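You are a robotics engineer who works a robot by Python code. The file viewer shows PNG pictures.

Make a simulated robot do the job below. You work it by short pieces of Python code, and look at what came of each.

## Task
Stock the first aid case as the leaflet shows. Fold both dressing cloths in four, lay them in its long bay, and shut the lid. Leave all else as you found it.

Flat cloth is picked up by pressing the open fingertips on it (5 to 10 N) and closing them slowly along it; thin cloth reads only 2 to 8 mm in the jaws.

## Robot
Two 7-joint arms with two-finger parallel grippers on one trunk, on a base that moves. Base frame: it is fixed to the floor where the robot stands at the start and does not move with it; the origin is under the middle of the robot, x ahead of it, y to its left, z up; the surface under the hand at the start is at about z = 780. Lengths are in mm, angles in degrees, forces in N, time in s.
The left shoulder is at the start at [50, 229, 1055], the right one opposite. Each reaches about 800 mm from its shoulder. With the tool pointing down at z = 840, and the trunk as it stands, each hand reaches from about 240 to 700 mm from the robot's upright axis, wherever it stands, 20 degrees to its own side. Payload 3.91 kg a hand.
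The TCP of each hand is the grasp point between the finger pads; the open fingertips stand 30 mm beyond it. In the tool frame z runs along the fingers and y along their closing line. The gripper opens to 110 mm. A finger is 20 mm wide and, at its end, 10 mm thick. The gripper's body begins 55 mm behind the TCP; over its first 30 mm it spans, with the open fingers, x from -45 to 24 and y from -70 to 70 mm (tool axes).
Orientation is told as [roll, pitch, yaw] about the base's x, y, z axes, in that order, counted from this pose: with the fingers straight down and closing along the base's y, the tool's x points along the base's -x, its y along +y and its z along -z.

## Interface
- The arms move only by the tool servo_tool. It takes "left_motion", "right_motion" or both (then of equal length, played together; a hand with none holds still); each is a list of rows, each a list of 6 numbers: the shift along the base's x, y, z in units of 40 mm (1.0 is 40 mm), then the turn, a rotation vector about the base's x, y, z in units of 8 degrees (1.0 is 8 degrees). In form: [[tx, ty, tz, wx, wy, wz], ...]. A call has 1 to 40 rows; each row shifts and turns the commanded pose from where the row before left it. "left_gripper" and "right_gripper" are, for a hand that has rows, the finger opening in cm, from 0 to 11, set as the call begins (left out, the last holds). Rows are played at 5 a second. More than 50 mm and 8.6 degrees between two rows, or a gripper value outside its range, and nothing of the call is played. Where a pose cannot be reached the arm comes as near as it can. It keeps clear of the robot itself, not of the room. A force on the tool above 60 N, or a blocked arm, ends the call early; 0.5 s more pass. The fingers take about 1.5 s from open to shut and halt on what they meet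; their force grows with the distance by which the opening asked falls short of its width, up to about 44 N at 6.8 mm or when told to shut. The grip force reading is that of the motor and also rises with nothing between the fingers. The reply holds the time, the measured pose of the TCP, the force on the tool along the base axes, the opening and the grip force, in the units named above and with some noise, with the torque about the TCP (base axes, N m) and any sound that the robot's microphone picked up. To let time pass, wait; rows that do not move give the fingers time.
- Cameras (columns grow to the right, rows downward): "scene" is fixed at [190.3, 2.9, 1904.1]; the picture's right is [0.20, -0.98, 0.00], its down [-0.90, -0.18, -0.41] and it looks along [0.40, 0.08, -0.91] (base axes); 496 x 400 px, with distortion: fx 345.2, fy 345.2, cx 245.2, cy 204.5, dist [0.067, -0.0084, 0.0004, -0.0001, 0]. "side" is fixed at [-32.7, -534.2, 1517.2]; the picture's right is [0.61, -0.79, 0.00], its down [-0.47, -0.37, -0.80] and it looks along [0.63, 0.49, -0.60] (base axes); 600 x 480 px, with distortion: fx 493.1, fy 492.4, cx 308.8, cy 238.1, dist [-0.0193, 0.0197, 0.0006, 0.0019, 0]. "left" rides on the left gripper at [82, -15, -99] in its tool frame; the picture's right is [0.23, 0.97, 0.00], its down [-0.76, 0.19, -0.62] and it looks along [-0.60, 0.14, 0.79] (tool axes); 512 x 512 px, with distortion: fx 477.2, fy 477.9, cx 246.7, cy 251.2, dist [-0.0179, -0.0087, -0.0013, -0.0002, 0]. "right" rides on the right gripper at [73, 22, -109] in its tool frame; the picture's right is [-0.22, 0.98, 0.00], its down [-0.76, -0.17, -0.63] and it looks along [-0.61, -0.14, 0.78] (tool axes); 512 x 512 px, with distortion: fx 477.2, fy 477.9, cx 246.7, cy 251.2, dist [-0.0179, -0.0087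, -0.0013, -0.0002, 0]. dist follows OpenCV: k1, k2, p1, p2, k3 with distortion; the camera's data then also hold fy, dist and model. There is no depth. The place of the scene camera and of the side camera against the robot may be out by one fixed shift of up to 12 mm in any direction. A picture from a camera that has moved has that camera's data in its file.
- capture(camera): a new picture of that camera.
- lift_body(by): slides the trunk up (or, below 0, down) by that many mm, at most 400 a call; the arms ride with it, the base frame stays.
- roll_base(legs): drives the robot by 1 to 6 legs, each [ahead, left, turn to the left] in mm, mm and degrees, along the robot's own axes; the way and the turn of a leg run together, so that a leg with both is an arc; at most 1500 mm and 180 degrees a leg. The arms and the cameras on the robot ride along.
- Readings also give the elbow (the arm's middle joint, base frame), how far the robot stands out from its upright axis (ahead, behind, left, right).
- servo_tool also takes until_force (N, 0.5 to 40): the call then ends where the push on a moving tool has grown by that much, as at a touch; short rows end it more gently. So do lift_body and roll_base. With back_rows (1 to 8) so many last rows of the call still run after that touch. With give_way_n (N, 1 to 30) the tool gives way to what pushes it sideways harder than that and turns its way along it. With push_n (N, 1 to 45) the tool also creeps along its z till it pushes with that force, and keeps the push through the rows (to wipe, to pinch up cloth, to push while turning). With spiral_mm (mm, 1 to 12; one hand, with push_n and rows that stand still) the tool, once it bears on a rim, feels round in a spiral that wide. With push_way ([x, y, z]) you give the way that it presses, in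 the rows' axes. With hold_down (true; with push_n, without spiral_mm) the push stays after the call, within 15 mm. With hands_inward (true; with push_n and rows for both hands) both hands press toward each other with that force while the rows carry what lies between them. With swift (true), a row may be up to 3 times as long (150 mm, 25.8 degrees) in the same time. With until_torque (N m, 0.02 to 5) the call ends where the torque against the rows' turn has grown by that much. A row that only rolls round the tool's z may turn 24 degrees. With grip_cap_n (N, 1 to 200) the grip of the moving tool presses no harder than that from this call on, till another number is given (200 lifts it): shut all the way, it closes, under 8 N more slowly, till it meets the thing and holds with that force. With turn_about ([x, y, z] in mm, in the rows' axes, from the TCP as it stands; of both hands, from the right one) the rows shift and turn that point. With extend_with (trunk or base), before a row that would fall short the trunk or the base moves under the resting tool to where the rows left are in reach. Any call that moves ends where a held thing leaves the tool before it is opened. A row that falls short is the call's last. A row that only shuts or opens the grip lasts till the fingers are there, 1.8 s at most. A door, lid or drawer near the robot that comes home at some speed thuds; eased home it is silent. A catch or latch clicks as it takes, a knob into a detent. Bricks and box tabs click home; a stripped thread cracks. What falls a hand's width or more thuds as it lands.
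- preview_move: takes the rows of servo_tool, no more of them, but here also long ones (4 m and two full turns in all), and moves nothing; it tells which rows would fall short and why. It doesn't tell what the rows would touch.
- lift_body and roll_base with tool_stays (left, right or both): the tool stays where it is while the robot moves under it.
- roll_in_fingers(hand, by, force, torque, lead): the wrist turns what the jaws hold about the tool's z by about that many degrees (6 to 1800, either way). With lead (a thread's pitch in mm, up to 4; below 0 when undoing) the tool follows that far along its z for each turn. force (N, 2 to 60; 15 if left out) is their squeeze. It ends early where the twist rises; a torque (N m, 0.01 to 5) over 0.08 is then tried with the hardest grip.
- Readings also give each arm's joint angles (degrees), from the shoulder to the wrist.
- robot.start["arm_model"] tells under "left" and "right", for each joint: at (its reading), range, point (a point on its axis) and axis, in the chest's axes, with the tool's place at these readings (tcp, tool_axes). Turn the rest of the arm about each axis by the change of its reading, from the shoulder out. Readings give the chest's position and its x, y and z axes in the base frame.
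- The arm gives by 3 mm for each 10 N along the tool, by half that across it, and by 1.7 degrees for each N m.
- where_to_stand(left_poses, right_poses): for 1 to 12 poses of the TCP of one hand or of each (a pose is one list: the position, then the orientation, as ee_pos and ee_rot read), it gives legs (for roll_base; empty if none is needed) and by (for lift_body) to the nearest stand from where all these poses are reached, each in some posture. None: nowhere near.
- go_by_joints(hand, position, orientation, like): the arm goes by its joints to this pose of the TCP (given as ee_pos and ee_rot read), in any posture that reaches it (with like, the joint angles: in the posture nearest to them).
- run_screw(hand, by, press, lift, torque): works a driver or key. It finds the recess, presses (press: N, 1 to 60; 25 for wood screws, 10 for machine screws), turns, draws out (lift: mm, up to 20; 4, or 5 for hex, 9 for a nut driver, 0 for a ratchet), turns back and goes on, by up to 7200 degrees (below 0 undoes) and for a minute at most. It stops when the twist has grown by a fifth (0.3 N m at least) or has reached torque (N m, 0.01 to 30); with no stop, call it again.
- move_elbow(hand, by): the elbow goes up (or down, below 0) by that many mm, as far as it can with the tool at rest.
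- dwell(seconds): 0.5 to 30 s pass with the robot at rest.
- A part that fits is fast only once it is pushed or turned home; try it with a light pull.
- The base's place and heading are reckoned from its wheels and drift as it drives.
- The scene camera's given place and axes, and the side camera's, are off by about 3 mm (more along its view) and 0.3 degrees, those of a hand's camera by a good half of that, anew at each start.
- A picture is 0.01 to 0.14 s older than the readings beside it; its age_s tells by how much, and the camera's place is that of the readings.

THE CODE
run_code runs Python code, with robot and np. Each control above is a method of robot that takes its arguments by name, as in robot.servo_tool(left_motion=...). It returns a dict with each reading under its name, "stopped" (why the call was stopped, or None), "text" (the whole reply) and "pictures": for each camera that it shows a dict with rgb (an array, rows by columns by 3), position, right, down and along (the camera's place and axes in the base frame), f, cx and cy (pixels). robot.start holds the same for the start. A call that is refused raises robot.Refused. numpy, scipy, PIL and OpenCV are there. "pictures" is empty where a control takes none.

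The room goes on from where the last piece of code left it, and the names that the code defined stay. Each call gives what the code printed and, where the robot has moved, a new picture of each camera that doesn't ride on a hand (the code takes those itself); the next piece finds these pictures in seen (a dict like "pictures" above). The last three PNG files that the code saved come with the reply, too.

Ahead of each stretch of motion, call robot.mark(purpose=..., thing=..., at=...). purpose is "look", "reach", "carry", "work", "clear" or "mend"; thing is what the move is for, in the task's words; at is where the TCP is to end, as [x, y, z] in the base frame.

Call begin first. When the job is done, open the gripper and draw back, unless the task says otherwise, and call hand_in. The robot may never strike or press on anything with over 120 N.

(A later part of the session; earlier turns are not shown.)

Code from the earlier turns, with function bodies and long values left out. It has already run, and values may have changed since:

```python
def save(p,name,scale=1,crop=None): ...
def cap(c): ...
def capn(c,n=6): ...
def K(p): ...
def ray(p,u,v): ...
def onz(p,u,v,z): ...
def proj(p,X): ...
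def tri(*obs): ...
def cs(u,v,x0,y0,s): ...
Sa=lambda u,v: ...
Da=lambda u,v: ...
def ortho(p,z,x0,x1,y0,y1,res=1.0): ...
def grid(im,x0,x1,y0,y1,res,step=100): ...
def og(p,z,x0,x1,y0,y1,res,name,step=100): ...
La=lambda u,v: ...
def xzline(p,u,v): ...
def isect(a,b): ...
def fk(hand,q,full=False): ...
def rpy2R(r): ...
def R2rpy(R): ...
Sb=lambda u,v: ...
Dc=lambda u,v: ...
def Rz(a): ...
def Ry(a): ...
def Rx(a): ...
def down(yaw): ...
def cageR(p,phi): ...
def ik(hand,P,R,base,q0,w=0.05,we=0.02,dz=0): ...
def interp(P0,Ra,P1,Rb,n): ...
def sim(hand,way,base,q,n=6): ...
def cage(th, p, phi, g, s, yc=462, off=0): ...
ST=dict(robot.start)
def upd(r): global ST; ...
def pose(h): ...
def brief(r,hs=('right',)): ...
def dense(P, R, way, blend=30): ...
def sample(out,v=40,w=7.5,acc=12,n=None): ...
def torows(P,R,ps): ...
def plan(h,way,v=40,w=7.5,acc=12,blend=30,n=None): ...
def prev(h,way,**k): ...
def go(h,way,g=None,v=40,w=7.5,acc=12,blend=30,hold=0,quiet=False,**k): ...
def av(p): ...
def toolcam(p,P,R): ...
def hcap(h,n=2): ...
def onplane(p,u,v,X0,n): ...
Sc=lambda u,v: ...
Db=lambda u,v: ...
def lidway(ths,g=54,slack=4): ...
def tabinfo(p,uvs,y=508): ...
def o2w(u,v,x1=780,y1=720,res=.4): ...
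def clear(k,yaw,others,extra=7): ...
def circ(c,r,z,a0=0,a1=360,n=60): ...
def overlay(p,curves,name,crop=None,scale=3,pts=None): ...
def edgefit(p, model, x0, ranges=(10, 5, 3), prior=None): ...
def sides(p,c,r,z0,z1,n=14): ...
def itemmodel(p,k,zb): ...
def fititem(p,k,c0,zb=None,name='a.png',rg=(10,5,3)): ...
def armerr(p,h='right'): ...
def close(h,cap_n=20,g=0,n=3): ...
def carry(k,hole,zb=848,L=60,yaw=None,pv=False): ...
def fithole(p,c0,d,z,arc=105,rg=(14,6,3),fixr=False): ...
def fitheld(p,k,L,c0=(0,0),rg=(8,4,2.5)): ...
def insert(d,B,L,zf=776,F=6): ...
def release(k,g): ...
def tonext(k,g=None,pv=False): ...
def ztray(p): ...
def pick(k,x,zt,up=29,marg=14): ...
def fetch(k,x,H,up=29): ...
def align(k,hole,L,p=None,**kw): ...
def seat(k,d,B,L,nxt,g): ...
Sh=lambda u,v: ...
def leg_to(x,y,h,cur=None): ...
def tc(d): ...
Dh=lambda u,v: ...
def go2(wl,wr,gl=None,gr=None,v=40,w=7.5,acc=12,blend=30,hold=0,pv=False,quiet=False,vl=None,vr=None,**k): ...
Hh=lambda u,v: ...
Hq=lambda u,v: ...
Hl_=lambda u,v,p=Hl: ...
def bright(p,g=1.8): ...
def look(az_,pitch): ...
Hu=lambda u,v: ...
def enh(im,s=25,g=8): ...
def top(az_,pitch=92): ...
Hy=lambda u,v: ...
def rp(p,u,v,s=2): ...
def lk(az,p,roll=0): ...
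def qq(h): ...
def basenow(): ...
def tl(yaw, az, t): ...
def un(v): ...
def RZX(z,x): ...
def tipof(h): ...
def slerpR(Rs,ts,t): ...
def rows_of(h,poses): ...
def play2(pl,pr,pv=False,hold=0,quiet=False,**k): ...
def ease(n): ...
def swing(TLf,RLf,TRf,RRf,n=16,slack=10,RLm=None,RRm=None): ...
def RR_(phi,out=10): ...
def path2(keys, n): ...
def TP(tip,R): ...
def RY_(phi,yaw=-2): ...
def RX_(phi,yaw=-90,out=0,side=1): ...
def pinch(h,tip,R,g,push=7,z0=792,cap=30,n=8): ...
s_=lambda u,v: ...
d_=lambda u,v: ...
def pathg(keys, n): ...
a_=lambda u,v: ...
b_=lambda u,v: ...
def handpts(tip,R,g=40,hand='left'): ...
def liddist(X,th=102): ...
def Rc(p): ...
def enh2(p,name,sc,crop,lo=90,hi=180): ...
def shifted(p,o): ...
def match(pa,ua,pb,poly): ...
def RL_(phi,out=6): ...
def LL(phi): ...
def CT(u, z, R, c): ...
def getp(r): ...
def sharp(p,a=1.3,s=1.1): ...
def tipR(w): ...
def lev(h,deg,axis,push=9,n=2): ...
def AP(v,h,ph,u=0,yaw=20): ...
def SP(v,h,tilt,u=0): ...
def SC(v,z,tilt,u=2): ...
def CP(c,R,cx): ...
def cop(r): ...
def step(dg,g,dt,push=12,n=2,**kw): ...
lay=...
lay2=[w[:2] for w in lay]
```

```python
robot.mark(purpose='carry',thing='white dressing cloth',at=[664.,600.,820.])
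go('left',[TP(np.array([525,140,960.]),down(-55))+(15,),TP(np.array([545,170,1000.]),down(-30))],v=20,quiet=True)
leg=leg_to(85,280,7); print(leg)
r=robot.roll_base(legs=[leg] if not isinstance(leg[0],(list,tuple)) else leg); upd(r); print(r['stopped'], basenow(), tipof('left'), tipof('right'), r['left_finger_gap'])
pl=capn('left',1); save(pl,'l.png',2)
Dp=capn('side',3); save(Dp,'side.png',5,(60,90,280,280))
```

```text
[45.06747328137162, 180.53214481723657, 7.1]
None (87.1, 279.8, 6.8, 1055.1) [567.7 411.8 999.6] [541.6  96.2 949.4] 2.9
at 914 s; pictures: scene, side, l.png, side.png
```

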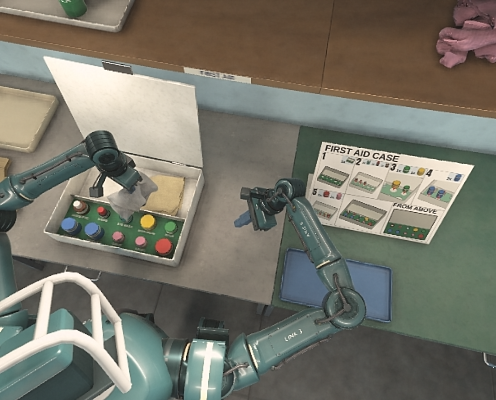

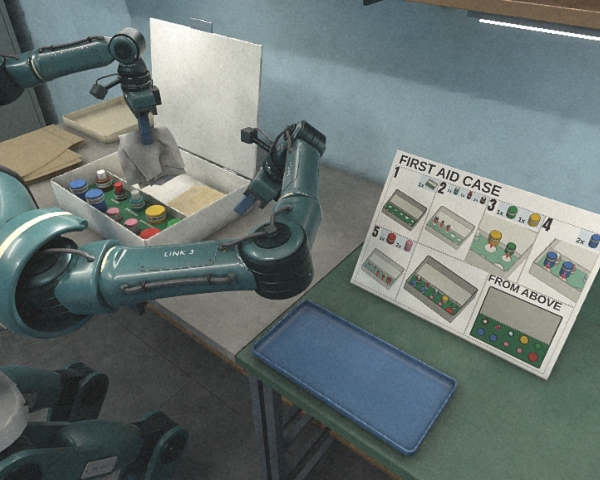

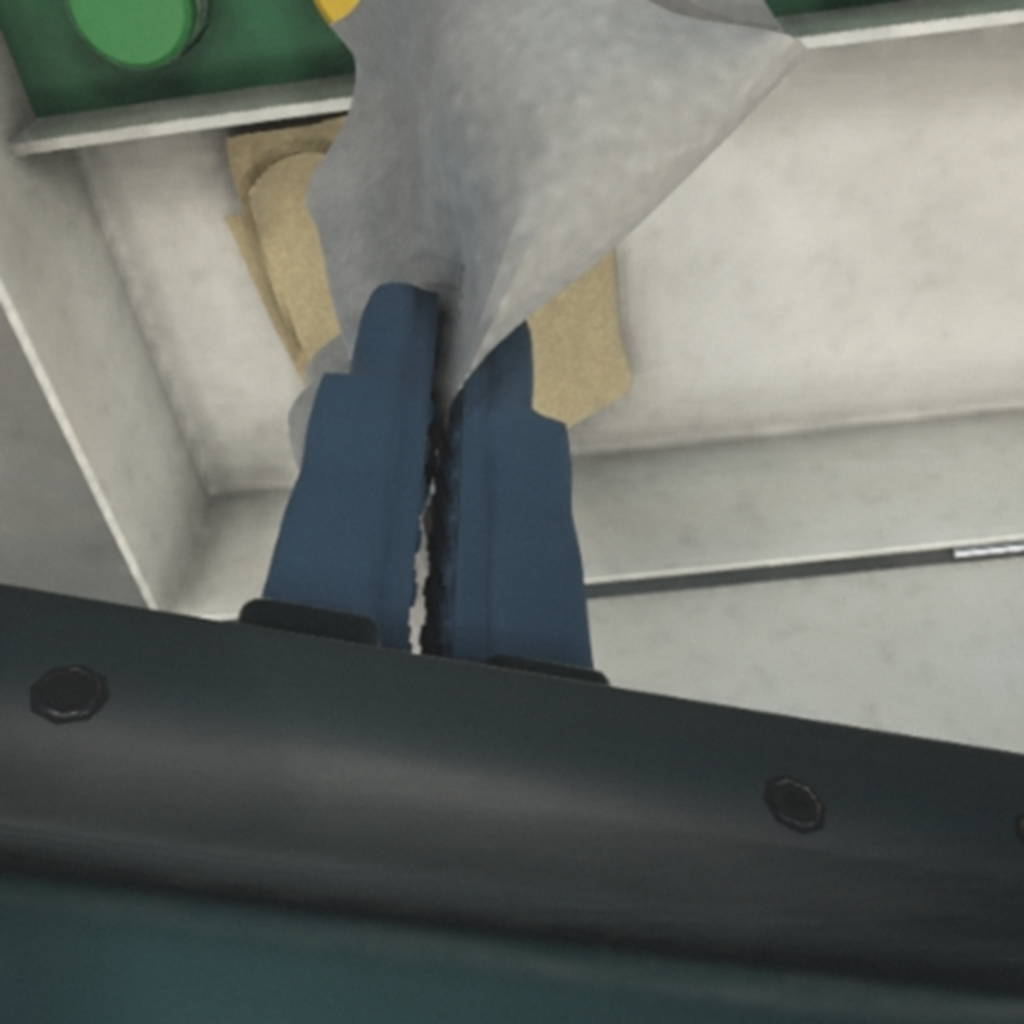

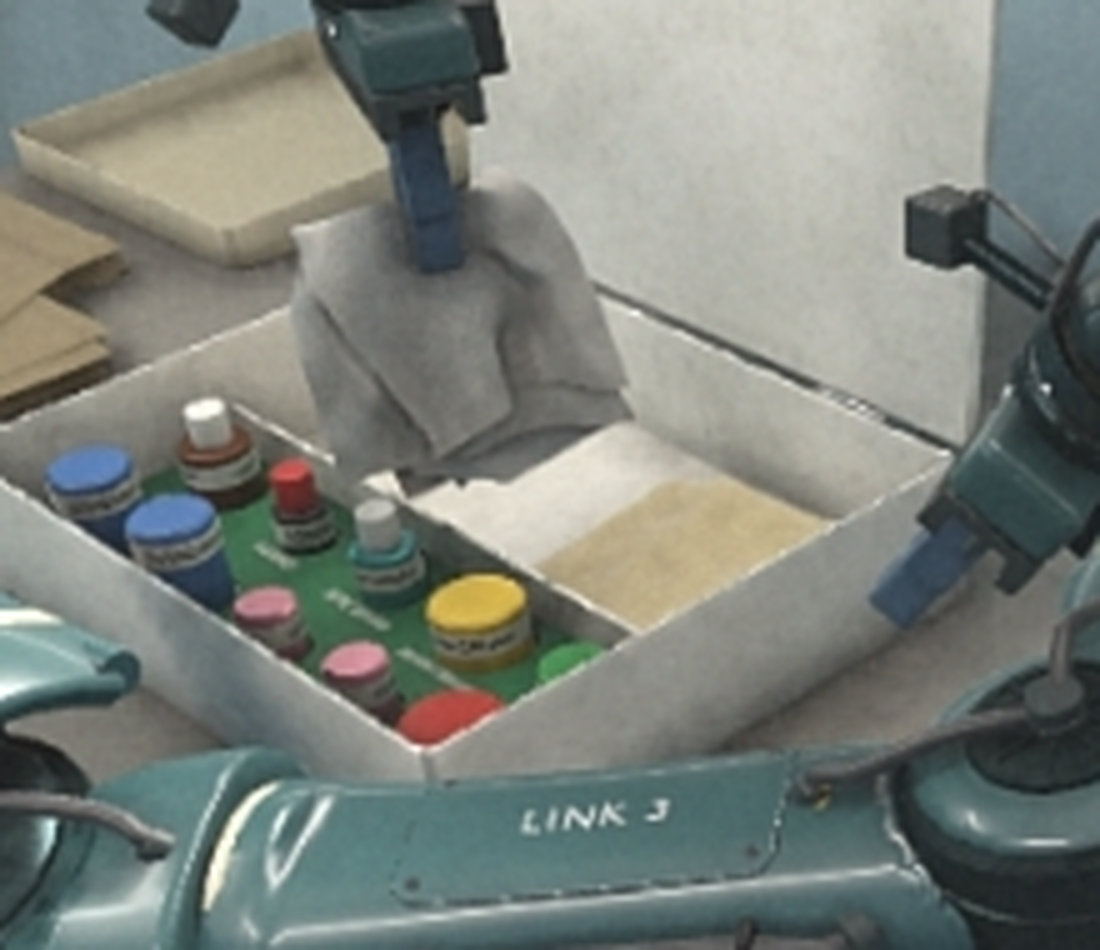

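```python
og(pl,784,540,780,240,700,0.5,'ogl.png',20)
og(pl,868,540,780,240,700,0.5,'ogl2.png',20)
Sp=capn('scene',4); save(Sp,'sc.png',8,(80,140,200,250))
# packet outline on the hanging plane, from the side camera
tL=tipof('left'); RLn=pose('left')[1]; n=RLn[:,1]
def onplane(p,u,v,X0,n):
    o=np.array(p['position'],float); d=ray(p,u,v); d=d[1] if isinstance(d,tuple) else d
    t=((X0-o)@n)/(d@n); return o+t*d
for nm,(a,b) in dict(topleft=(295,228),topright=(510,172),botright=(632,415),botleft=(340,475),botmid=(440,455),tip=(440,270)).items():
    X=onplane(Dp,60+a/5,90+b/5,tL+np.array([3,2,9]),n)-np.array([3,2,9]); print(nm,np.round(RLn.T@(X-tL)))
```

```text
topleft [ 61.  -0. -28.]
topright [-39.  -0. -34.]
botright [-77.  -0. 106.]
botleft [67. -0. 99.]
botmid [ 19.  -0. 102.]
tip [ 1. -0.  6.]
at 914 s; pictures: ogl.png, ogl2.png, sc.png
```

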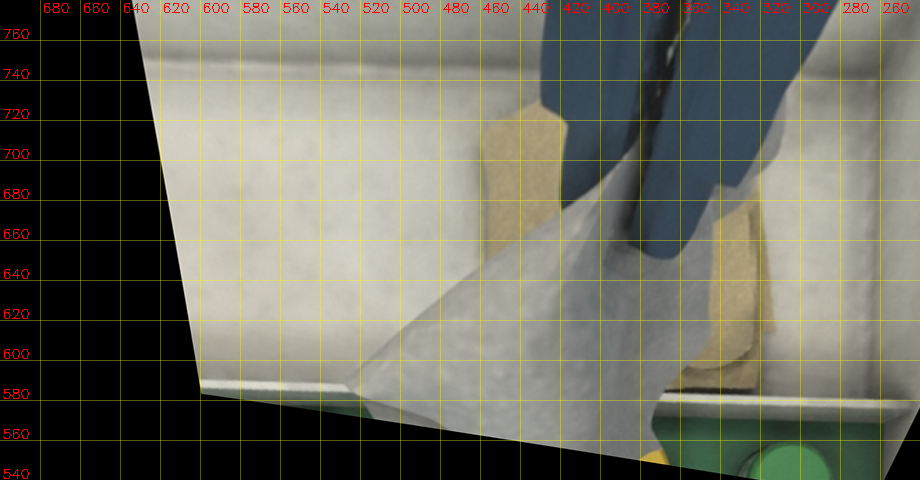

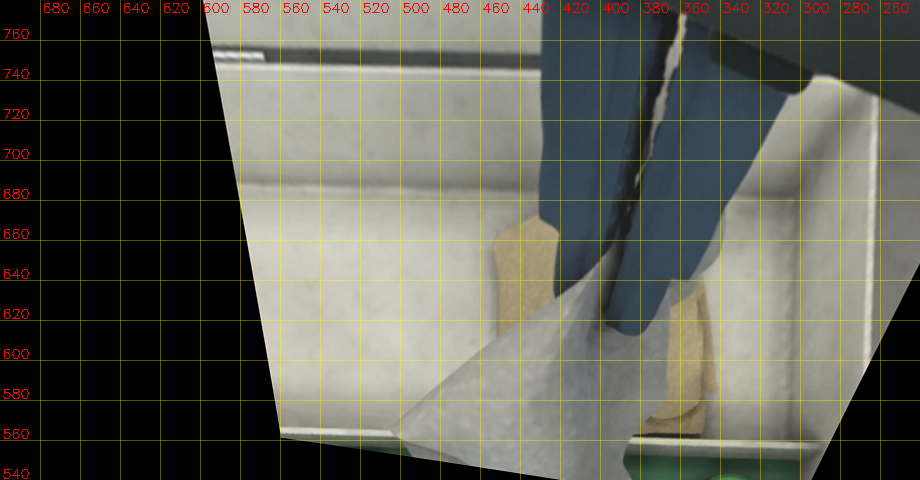

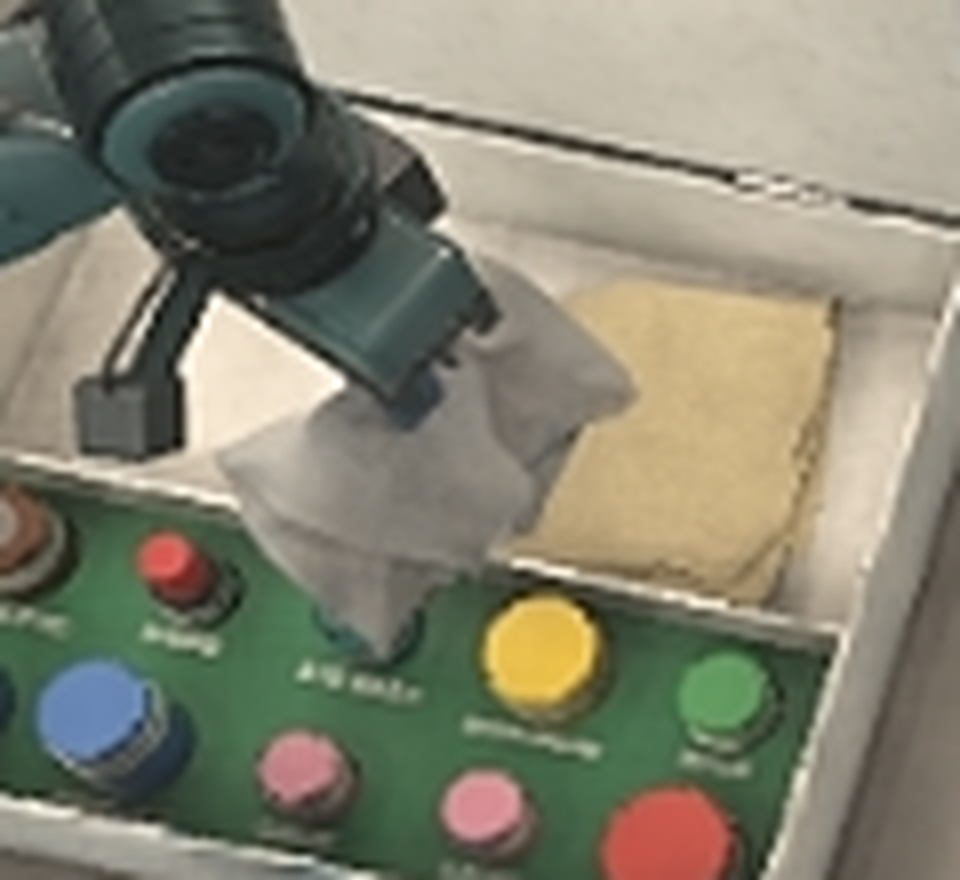

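```python
way=[TP(np.array([645,495,998.]),down(-4))+(18,),TP(np.array([662,515,975.]),down(-1))+(10,),TP(np.array([662,518,900.]),down(-1))]
for w_ in way: print(liddist(handpts(tipR(w_),w_[1],3,'left')))
pv=prev('left',way,v=14)
if 'every row' in pv['text']: go('left',way,v=14)
pl=capn('left',1); save(pl,'l.png',2)
Dp=capn('side',3); save(Dp,'side.png',6,(90,110,250,250))
Sp=capn('scene',4); save(Sp,'sc.png',8,(70,140,190,250))
```

```text
(97, 130, 998)
(79, 107, 975)
(63, 32, 900)
17 every row is in reach
t=917.8 stop=None | left [662.2 518.9 929.6] [ 0.2 -0.1 -1. ] F[ 1.2 -0.8  0. ] gap 2.9 grip 24.7 q[ 98  21 -93  57  96 -94  27]
   left joints allow a turn about the tool's z of: [200.0, -140.0]
   stops so far: 1
at 918 s; pictures: scene, side, l.png, side.png, sc.png
```

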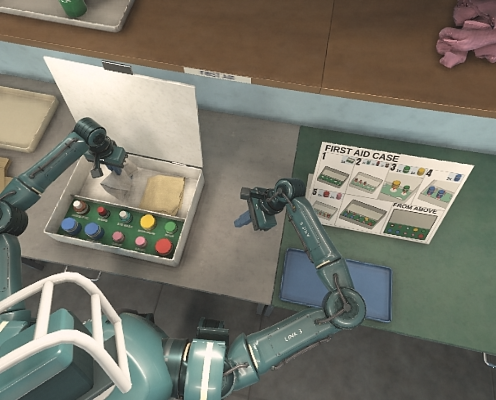

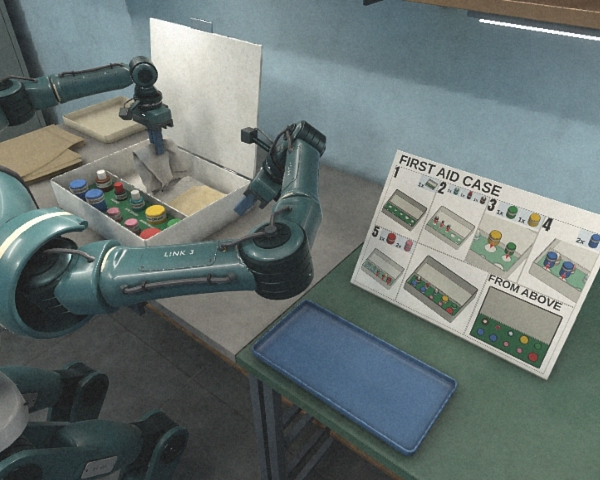

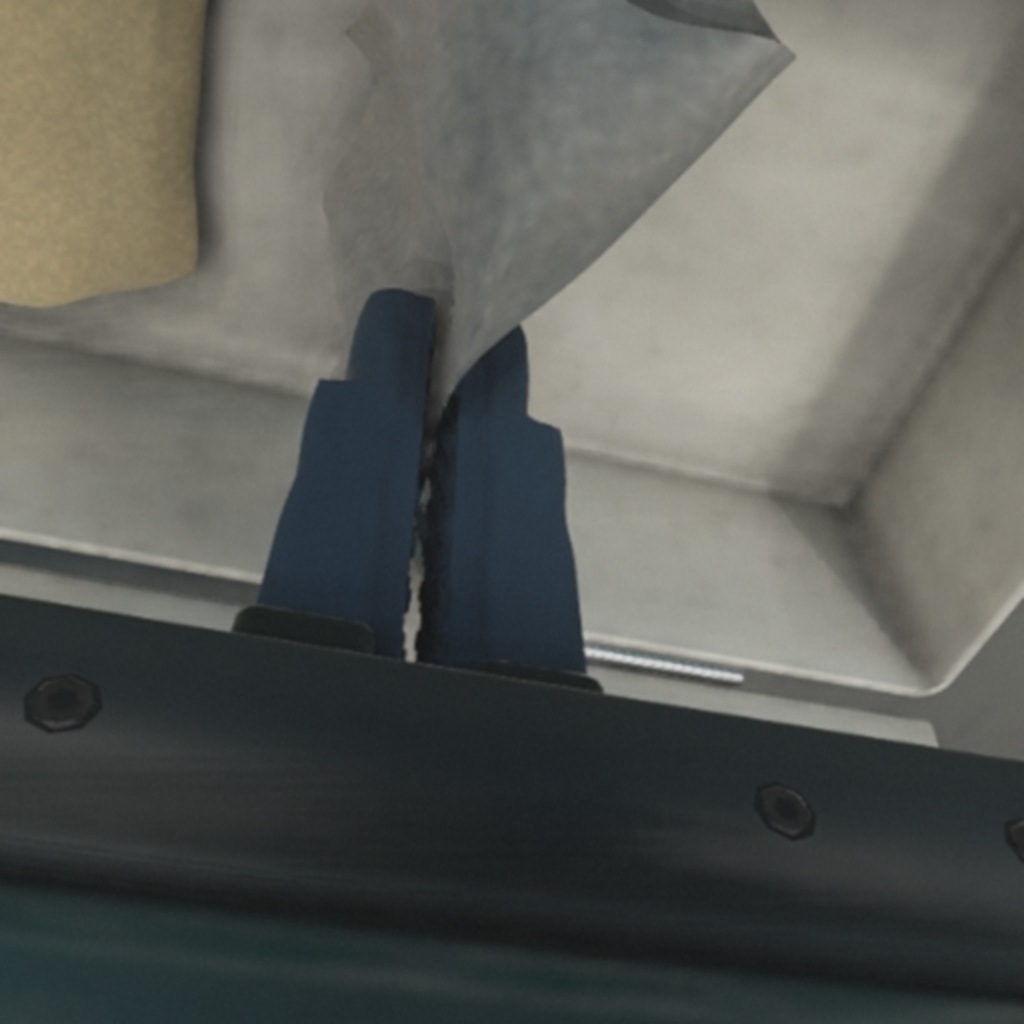

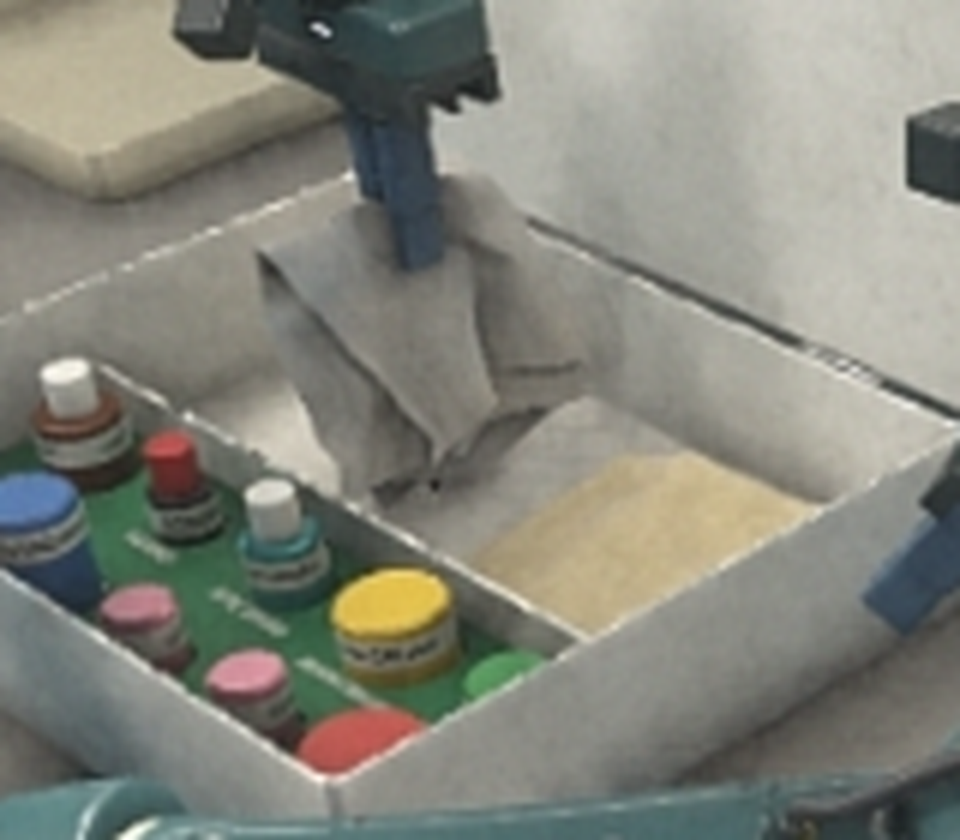

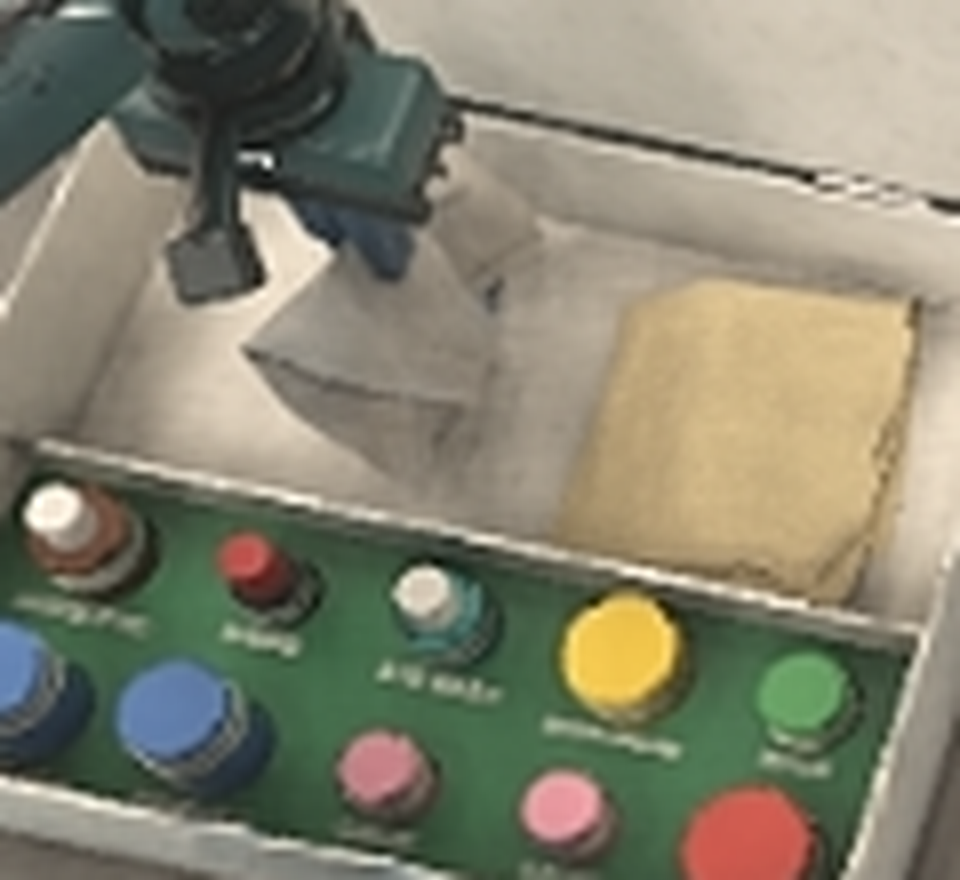

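```python
way=[TP(np.array([662,528,884.]),RY_(3,-1))+(6,),TP(np.array([662,558,855.]),RY_(8,-1))+(10,),TP(np.array([662.5,588,820.]),RY_(7,-1))+(8,),TP(np.array([663,604,796.]),RY_(2,-1))]
for w_ in way: 
    X=handpts(tipR(w_),w_[1],3,'left'); m=X[:,1]>665; print(liddist(X)[0], X[m][:,2].min() if m.any() else None)
pv=prev('left',way,v=9)
if 'every row' in pv['text']: go('left',way,v=9)
pl=capn('left',1); save(pl,'l.png',2)
Dp=capn('side',3); save(Dp,'side.png',6,(90,110,250,250))
Sp=capn('scene',4); save(Sp,'sc.png',8,(70,140,190,250))
```

```text
59 None
52 None
44 895.7858222220218
40 878.4910096779935
16 every row is in reach
t=921.8 stop=None | left [663.7 605.9 826.6] [-2.4  0.  -1.1] F[ 1.5 -0.8  1.5] gap 2.9 grip 24.3 q[ 88  29 -94  53  94 -84  15]
   left joints allow a turn about the tool's z of: [180.0, -150.0]
   stops so far: 1
at 922 s; pictures: scene, side, l.png, side.png, sc.png
```

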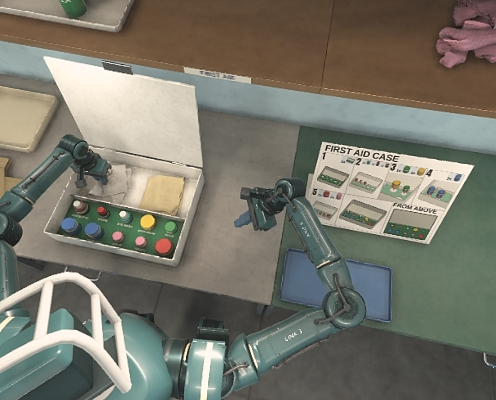

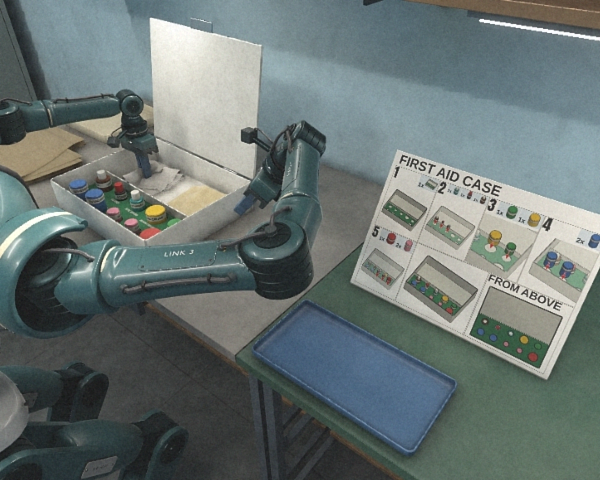

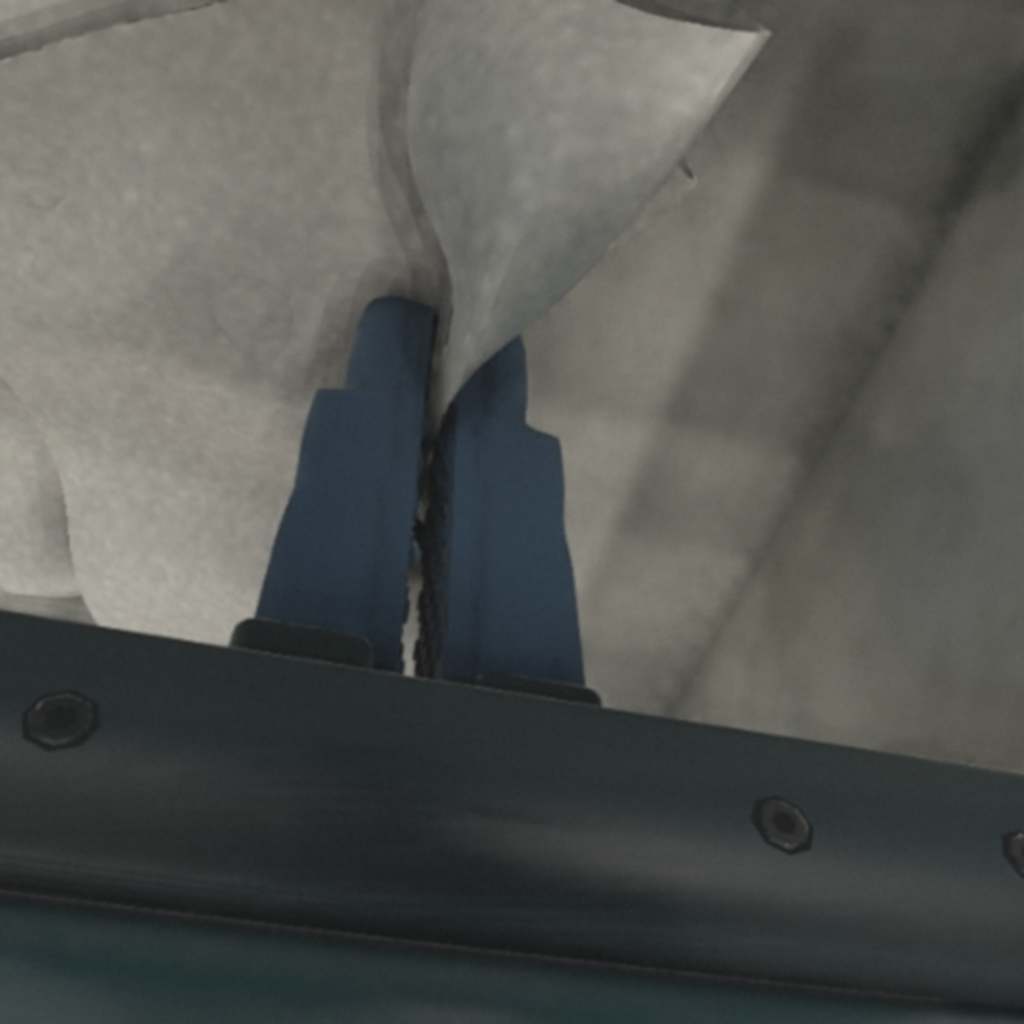

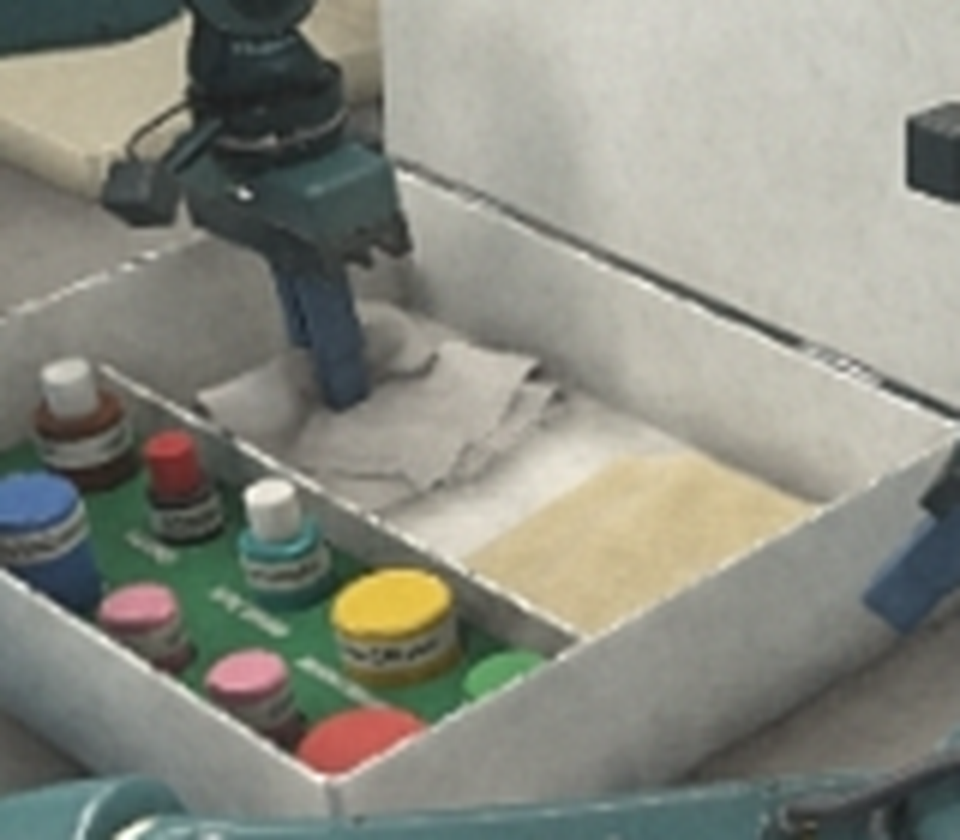

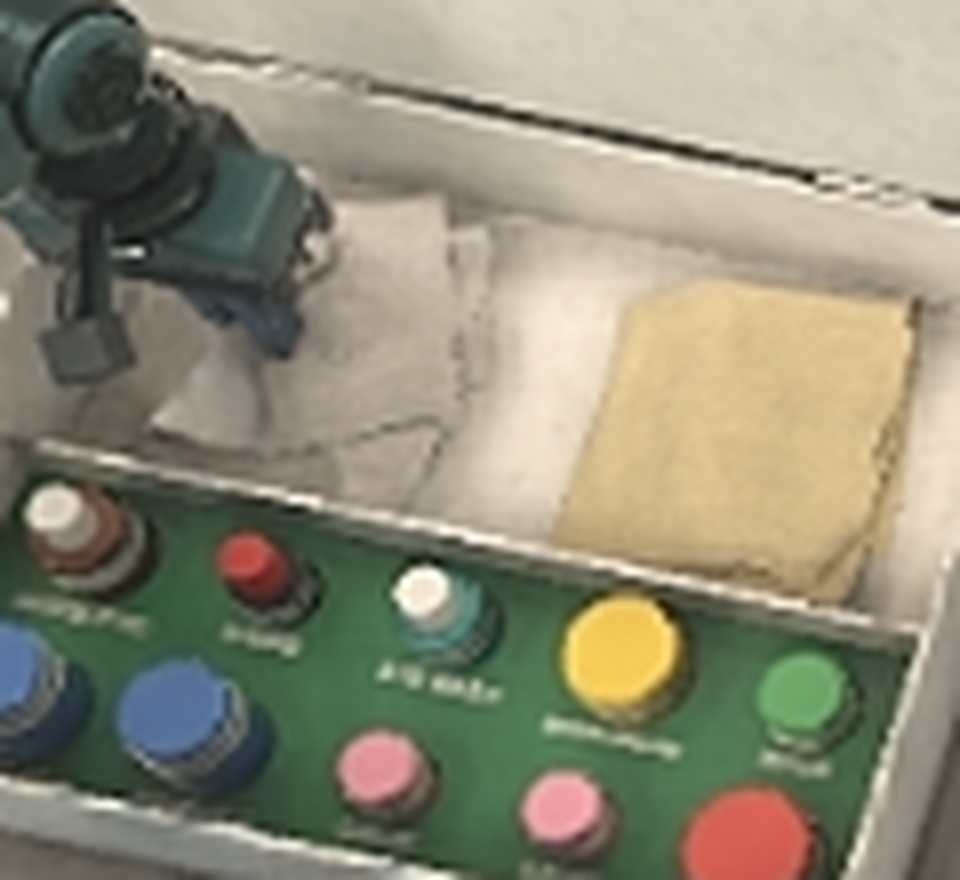

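```python
robot.mark(purpose='clear',thing='white dressing cloth',at=[663.,590.,900.])
go('left',[TP(np.array([663,612,798.]),RY_(0,-1))],g=36,v=5,quiet=True)
print(ST['left_force'],ST['left_finger_gap'])
pl0=capn('left',1); save(pl0,'l0.png',2)
go('left',[TP(np.array([663,610,840.]),RY_(0,-1))+(12,),TP(np.array([645,585,885.]),RY_(0,-1))],v=18)
pl=capn('left',2); save(pl,'l.png',2)
Sp=capn('scene',6); save(Sp,'sc.png',8,(70,140,190,250))
```

```text
[1.0, -0.5, 0.1] 35.9
t=924.2 stop=None | left [645.1 584.5 914.7] [ 0.1 -0.1 -0.7] F[ 1.1 -0.4  0.2] gap 35.9 grip 0.0 q[ 97  31 -94  62  95 -93  24]
   left joints allow a turn about the tool's z of: [190.0, -150.0]
   stops so far: 1
at 924 s; pictures: scene, side, l0.png, l.png, sc.png
```

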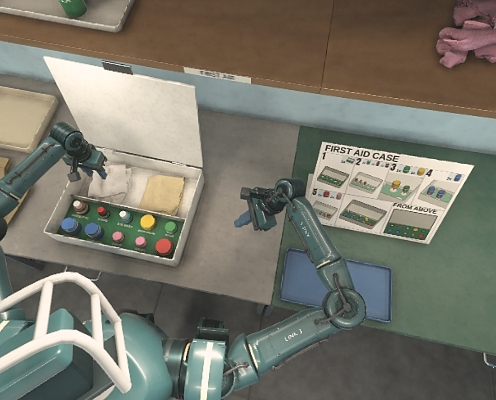

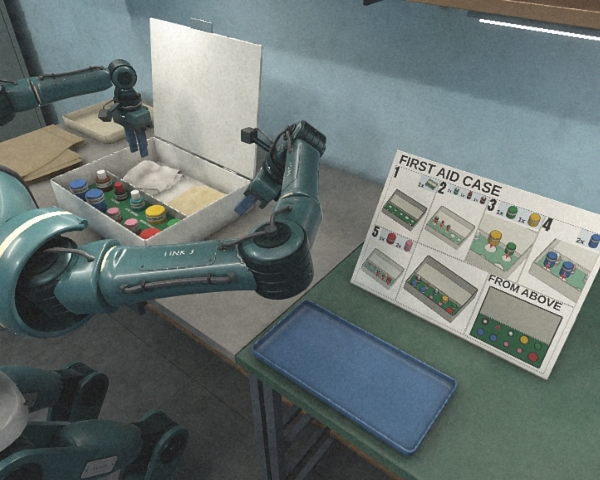

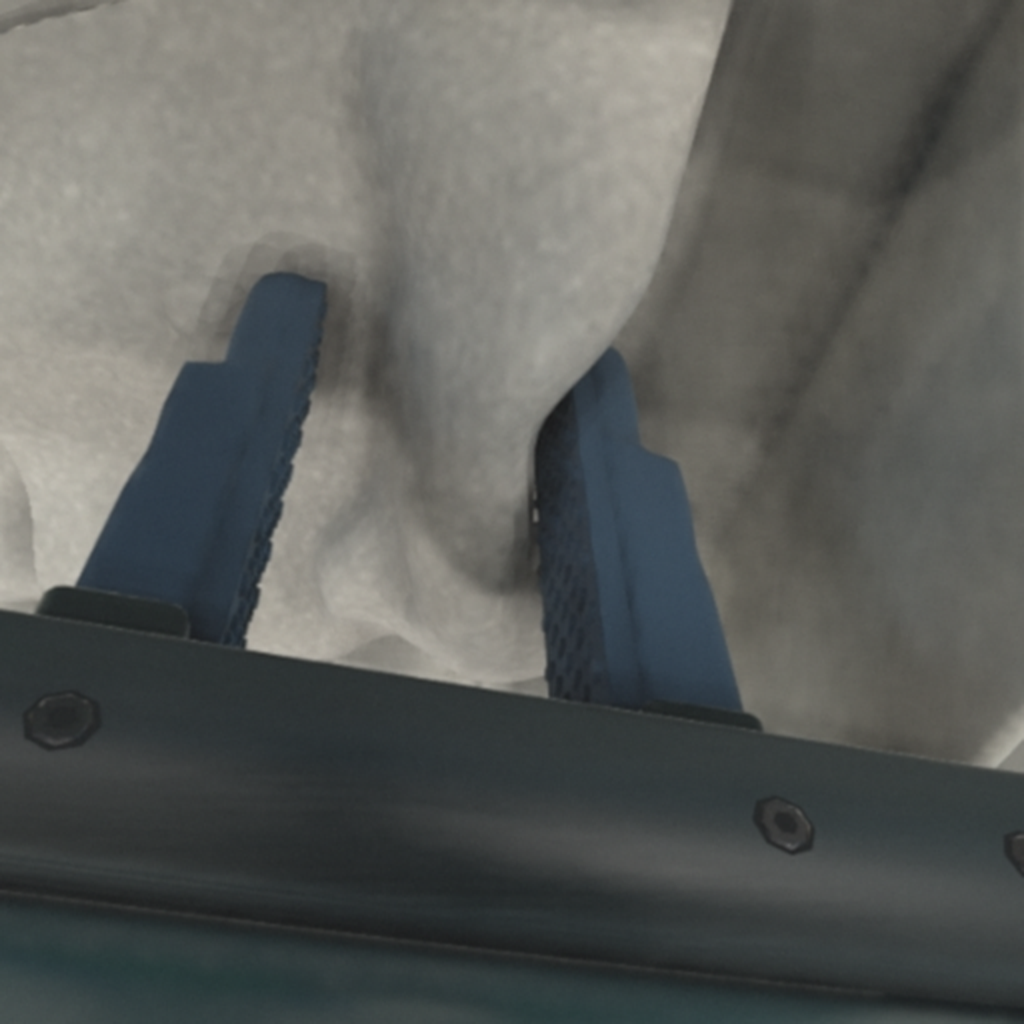

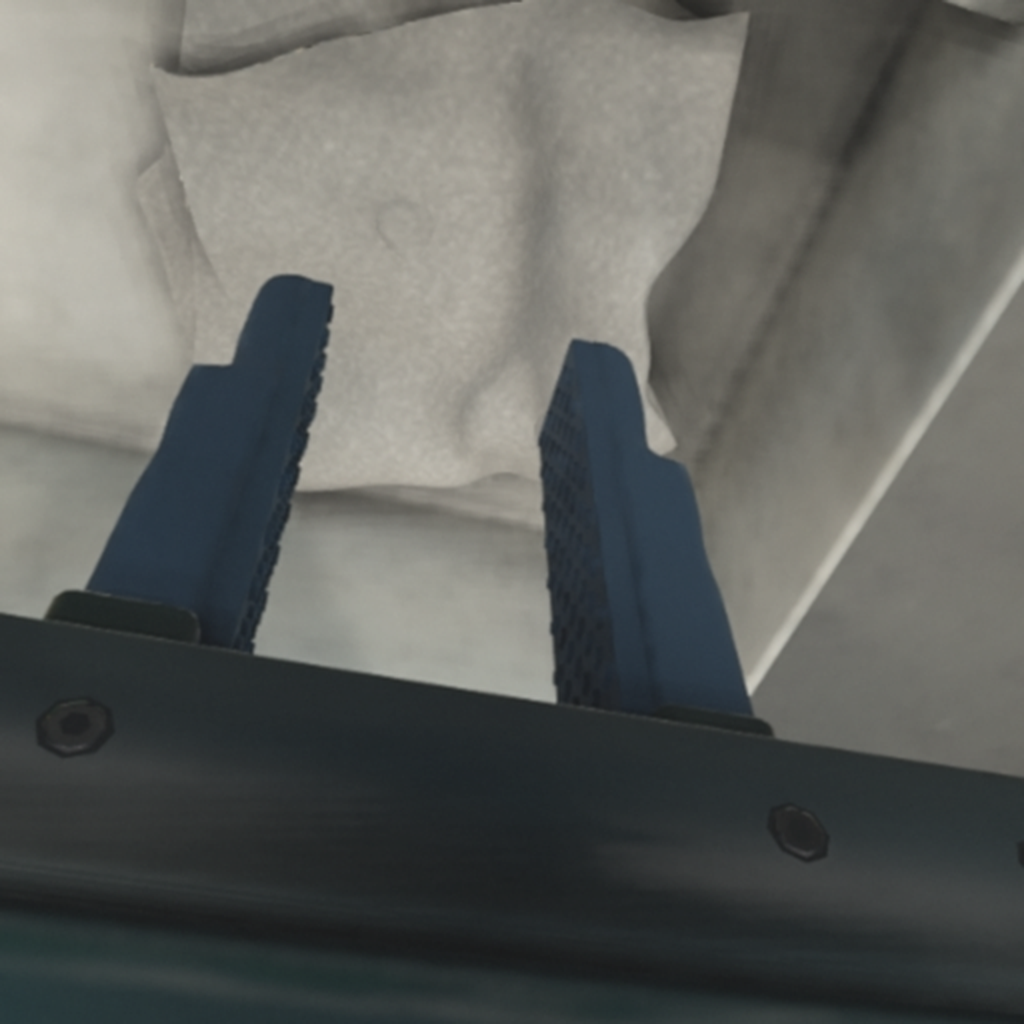

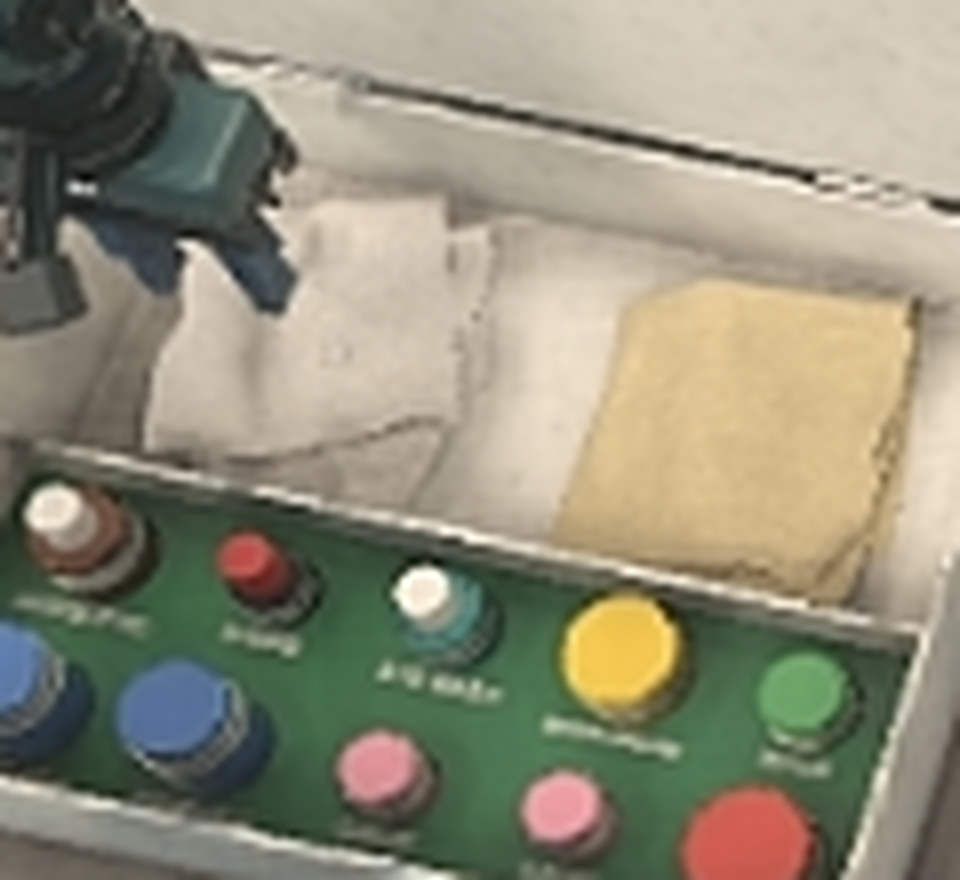

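```python
og(pl,790,560,770,480,700,0.22,'ogl.png',20)
Sp=capn('scene',10); og(sharp(Sp,1.0),797,550,770,290,700,0.36,'og.png',20)
Dp=capn('side',8); save(sharp(Dp,1.0),'side.png',9,(110,145,235,225))
```

```text
at 924 s; pictures: ogl.png, og.png, side.png
```

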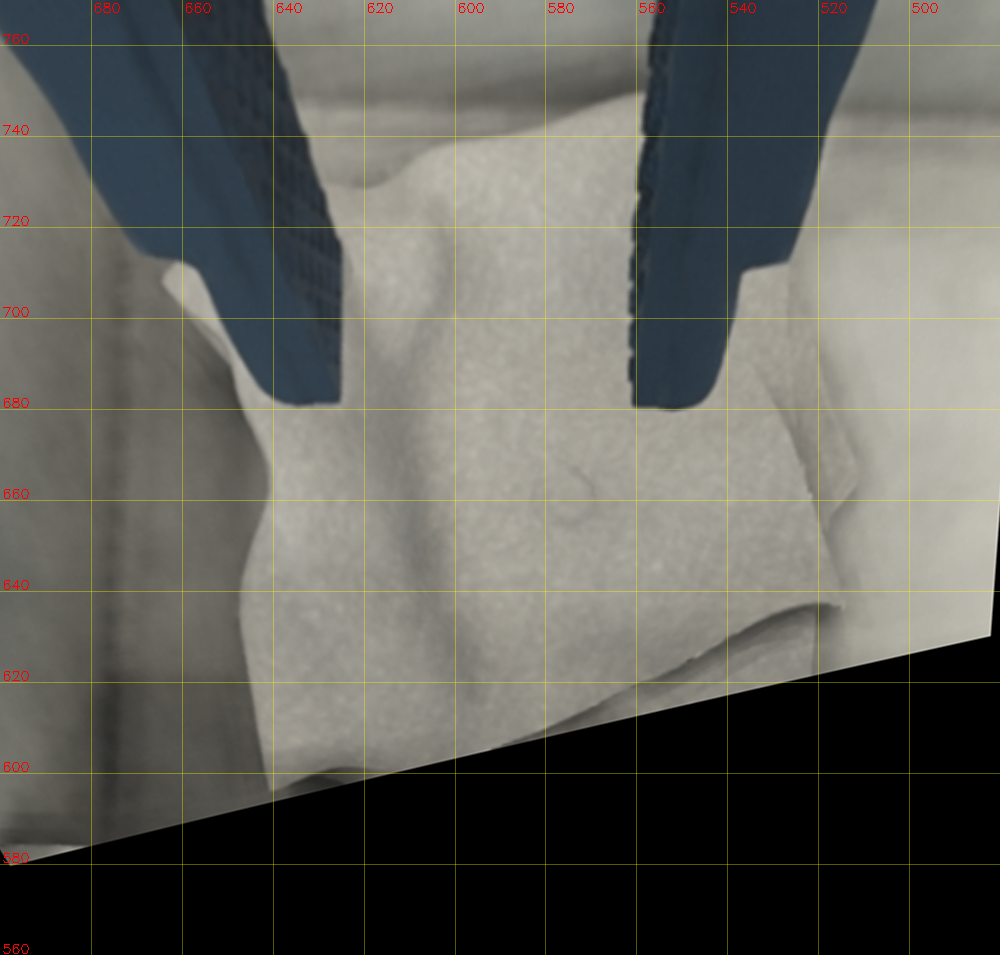

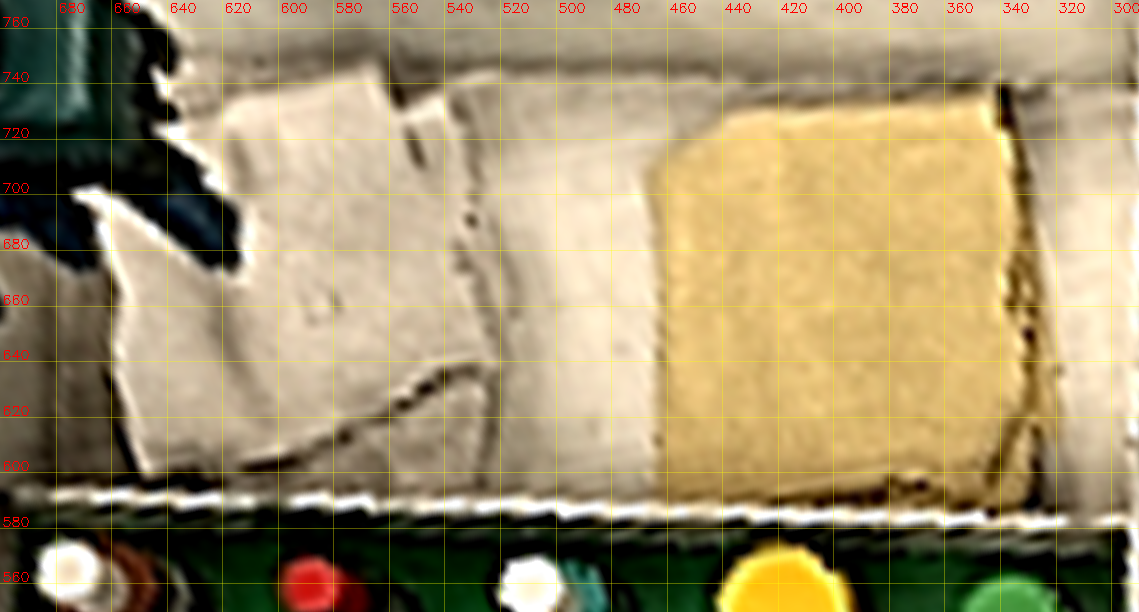

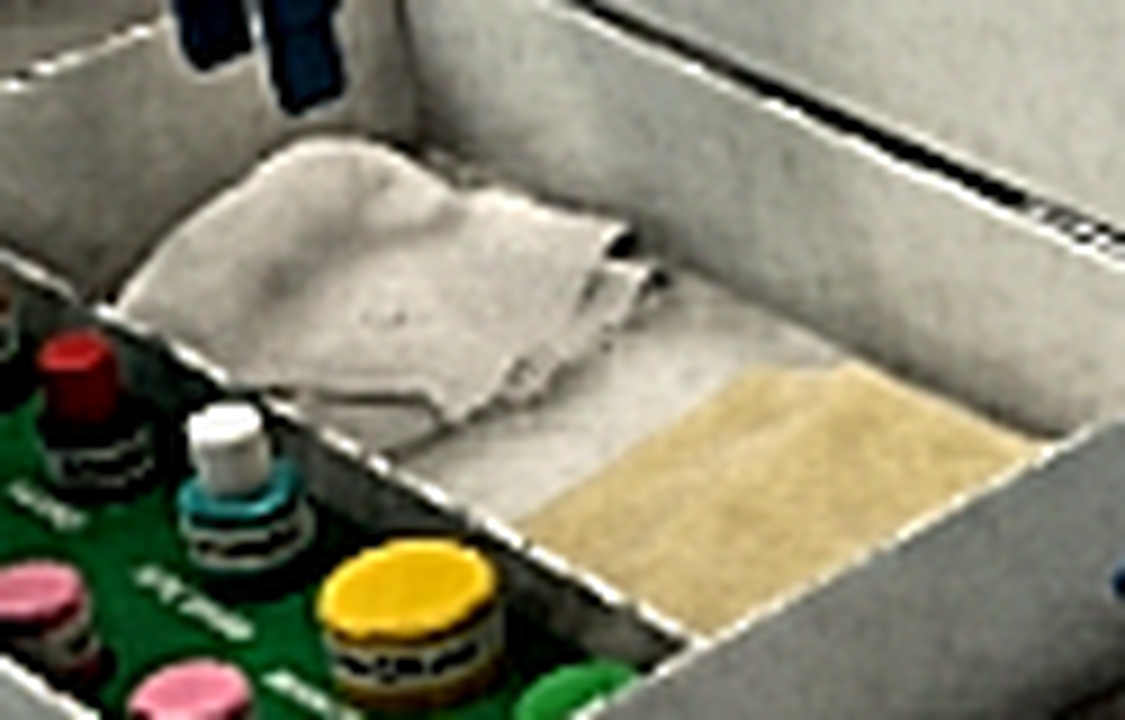

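```python
way=[TP(np.array([630,570,880.]),down(-45))+(15,),TP(np.array([632,575,872.]),down(-90))]
for w_ in way: print(liddist(handpts(tipR(w_),w_[1],3,'left')))
robot.mark(purpose='mend',thing='white dressing cloth',at=[float(x) for x in way[-1][0]])
pv=prev('left',way,v=20)
if 'every row' in pv['text']: go('left',way,g=2,v=20)
pl=capn('left',4); save(pl,'l.png',2)
og(sharp(pl,0.8,1.5),790,560,770,480,700,0.22,'ogl.png',20)
```

```text
(56, 12, 880)
(64, 4, 872)
14 every row is in reach
t=927.3 stop=None | left [632.2 575.1 901.7] [  0.1   0.1 -90.1] F[ 5.1 -2.7  1.8] gap 0.0 grip 17.1 q[ 96  33 -93  68  94 -92 -62]
   left joints allow a turn about the tool's z of: [110.0, -230.0]
   stops so far: 1
at 927 s; pictures: scene, side, l.png, ogl.png
```

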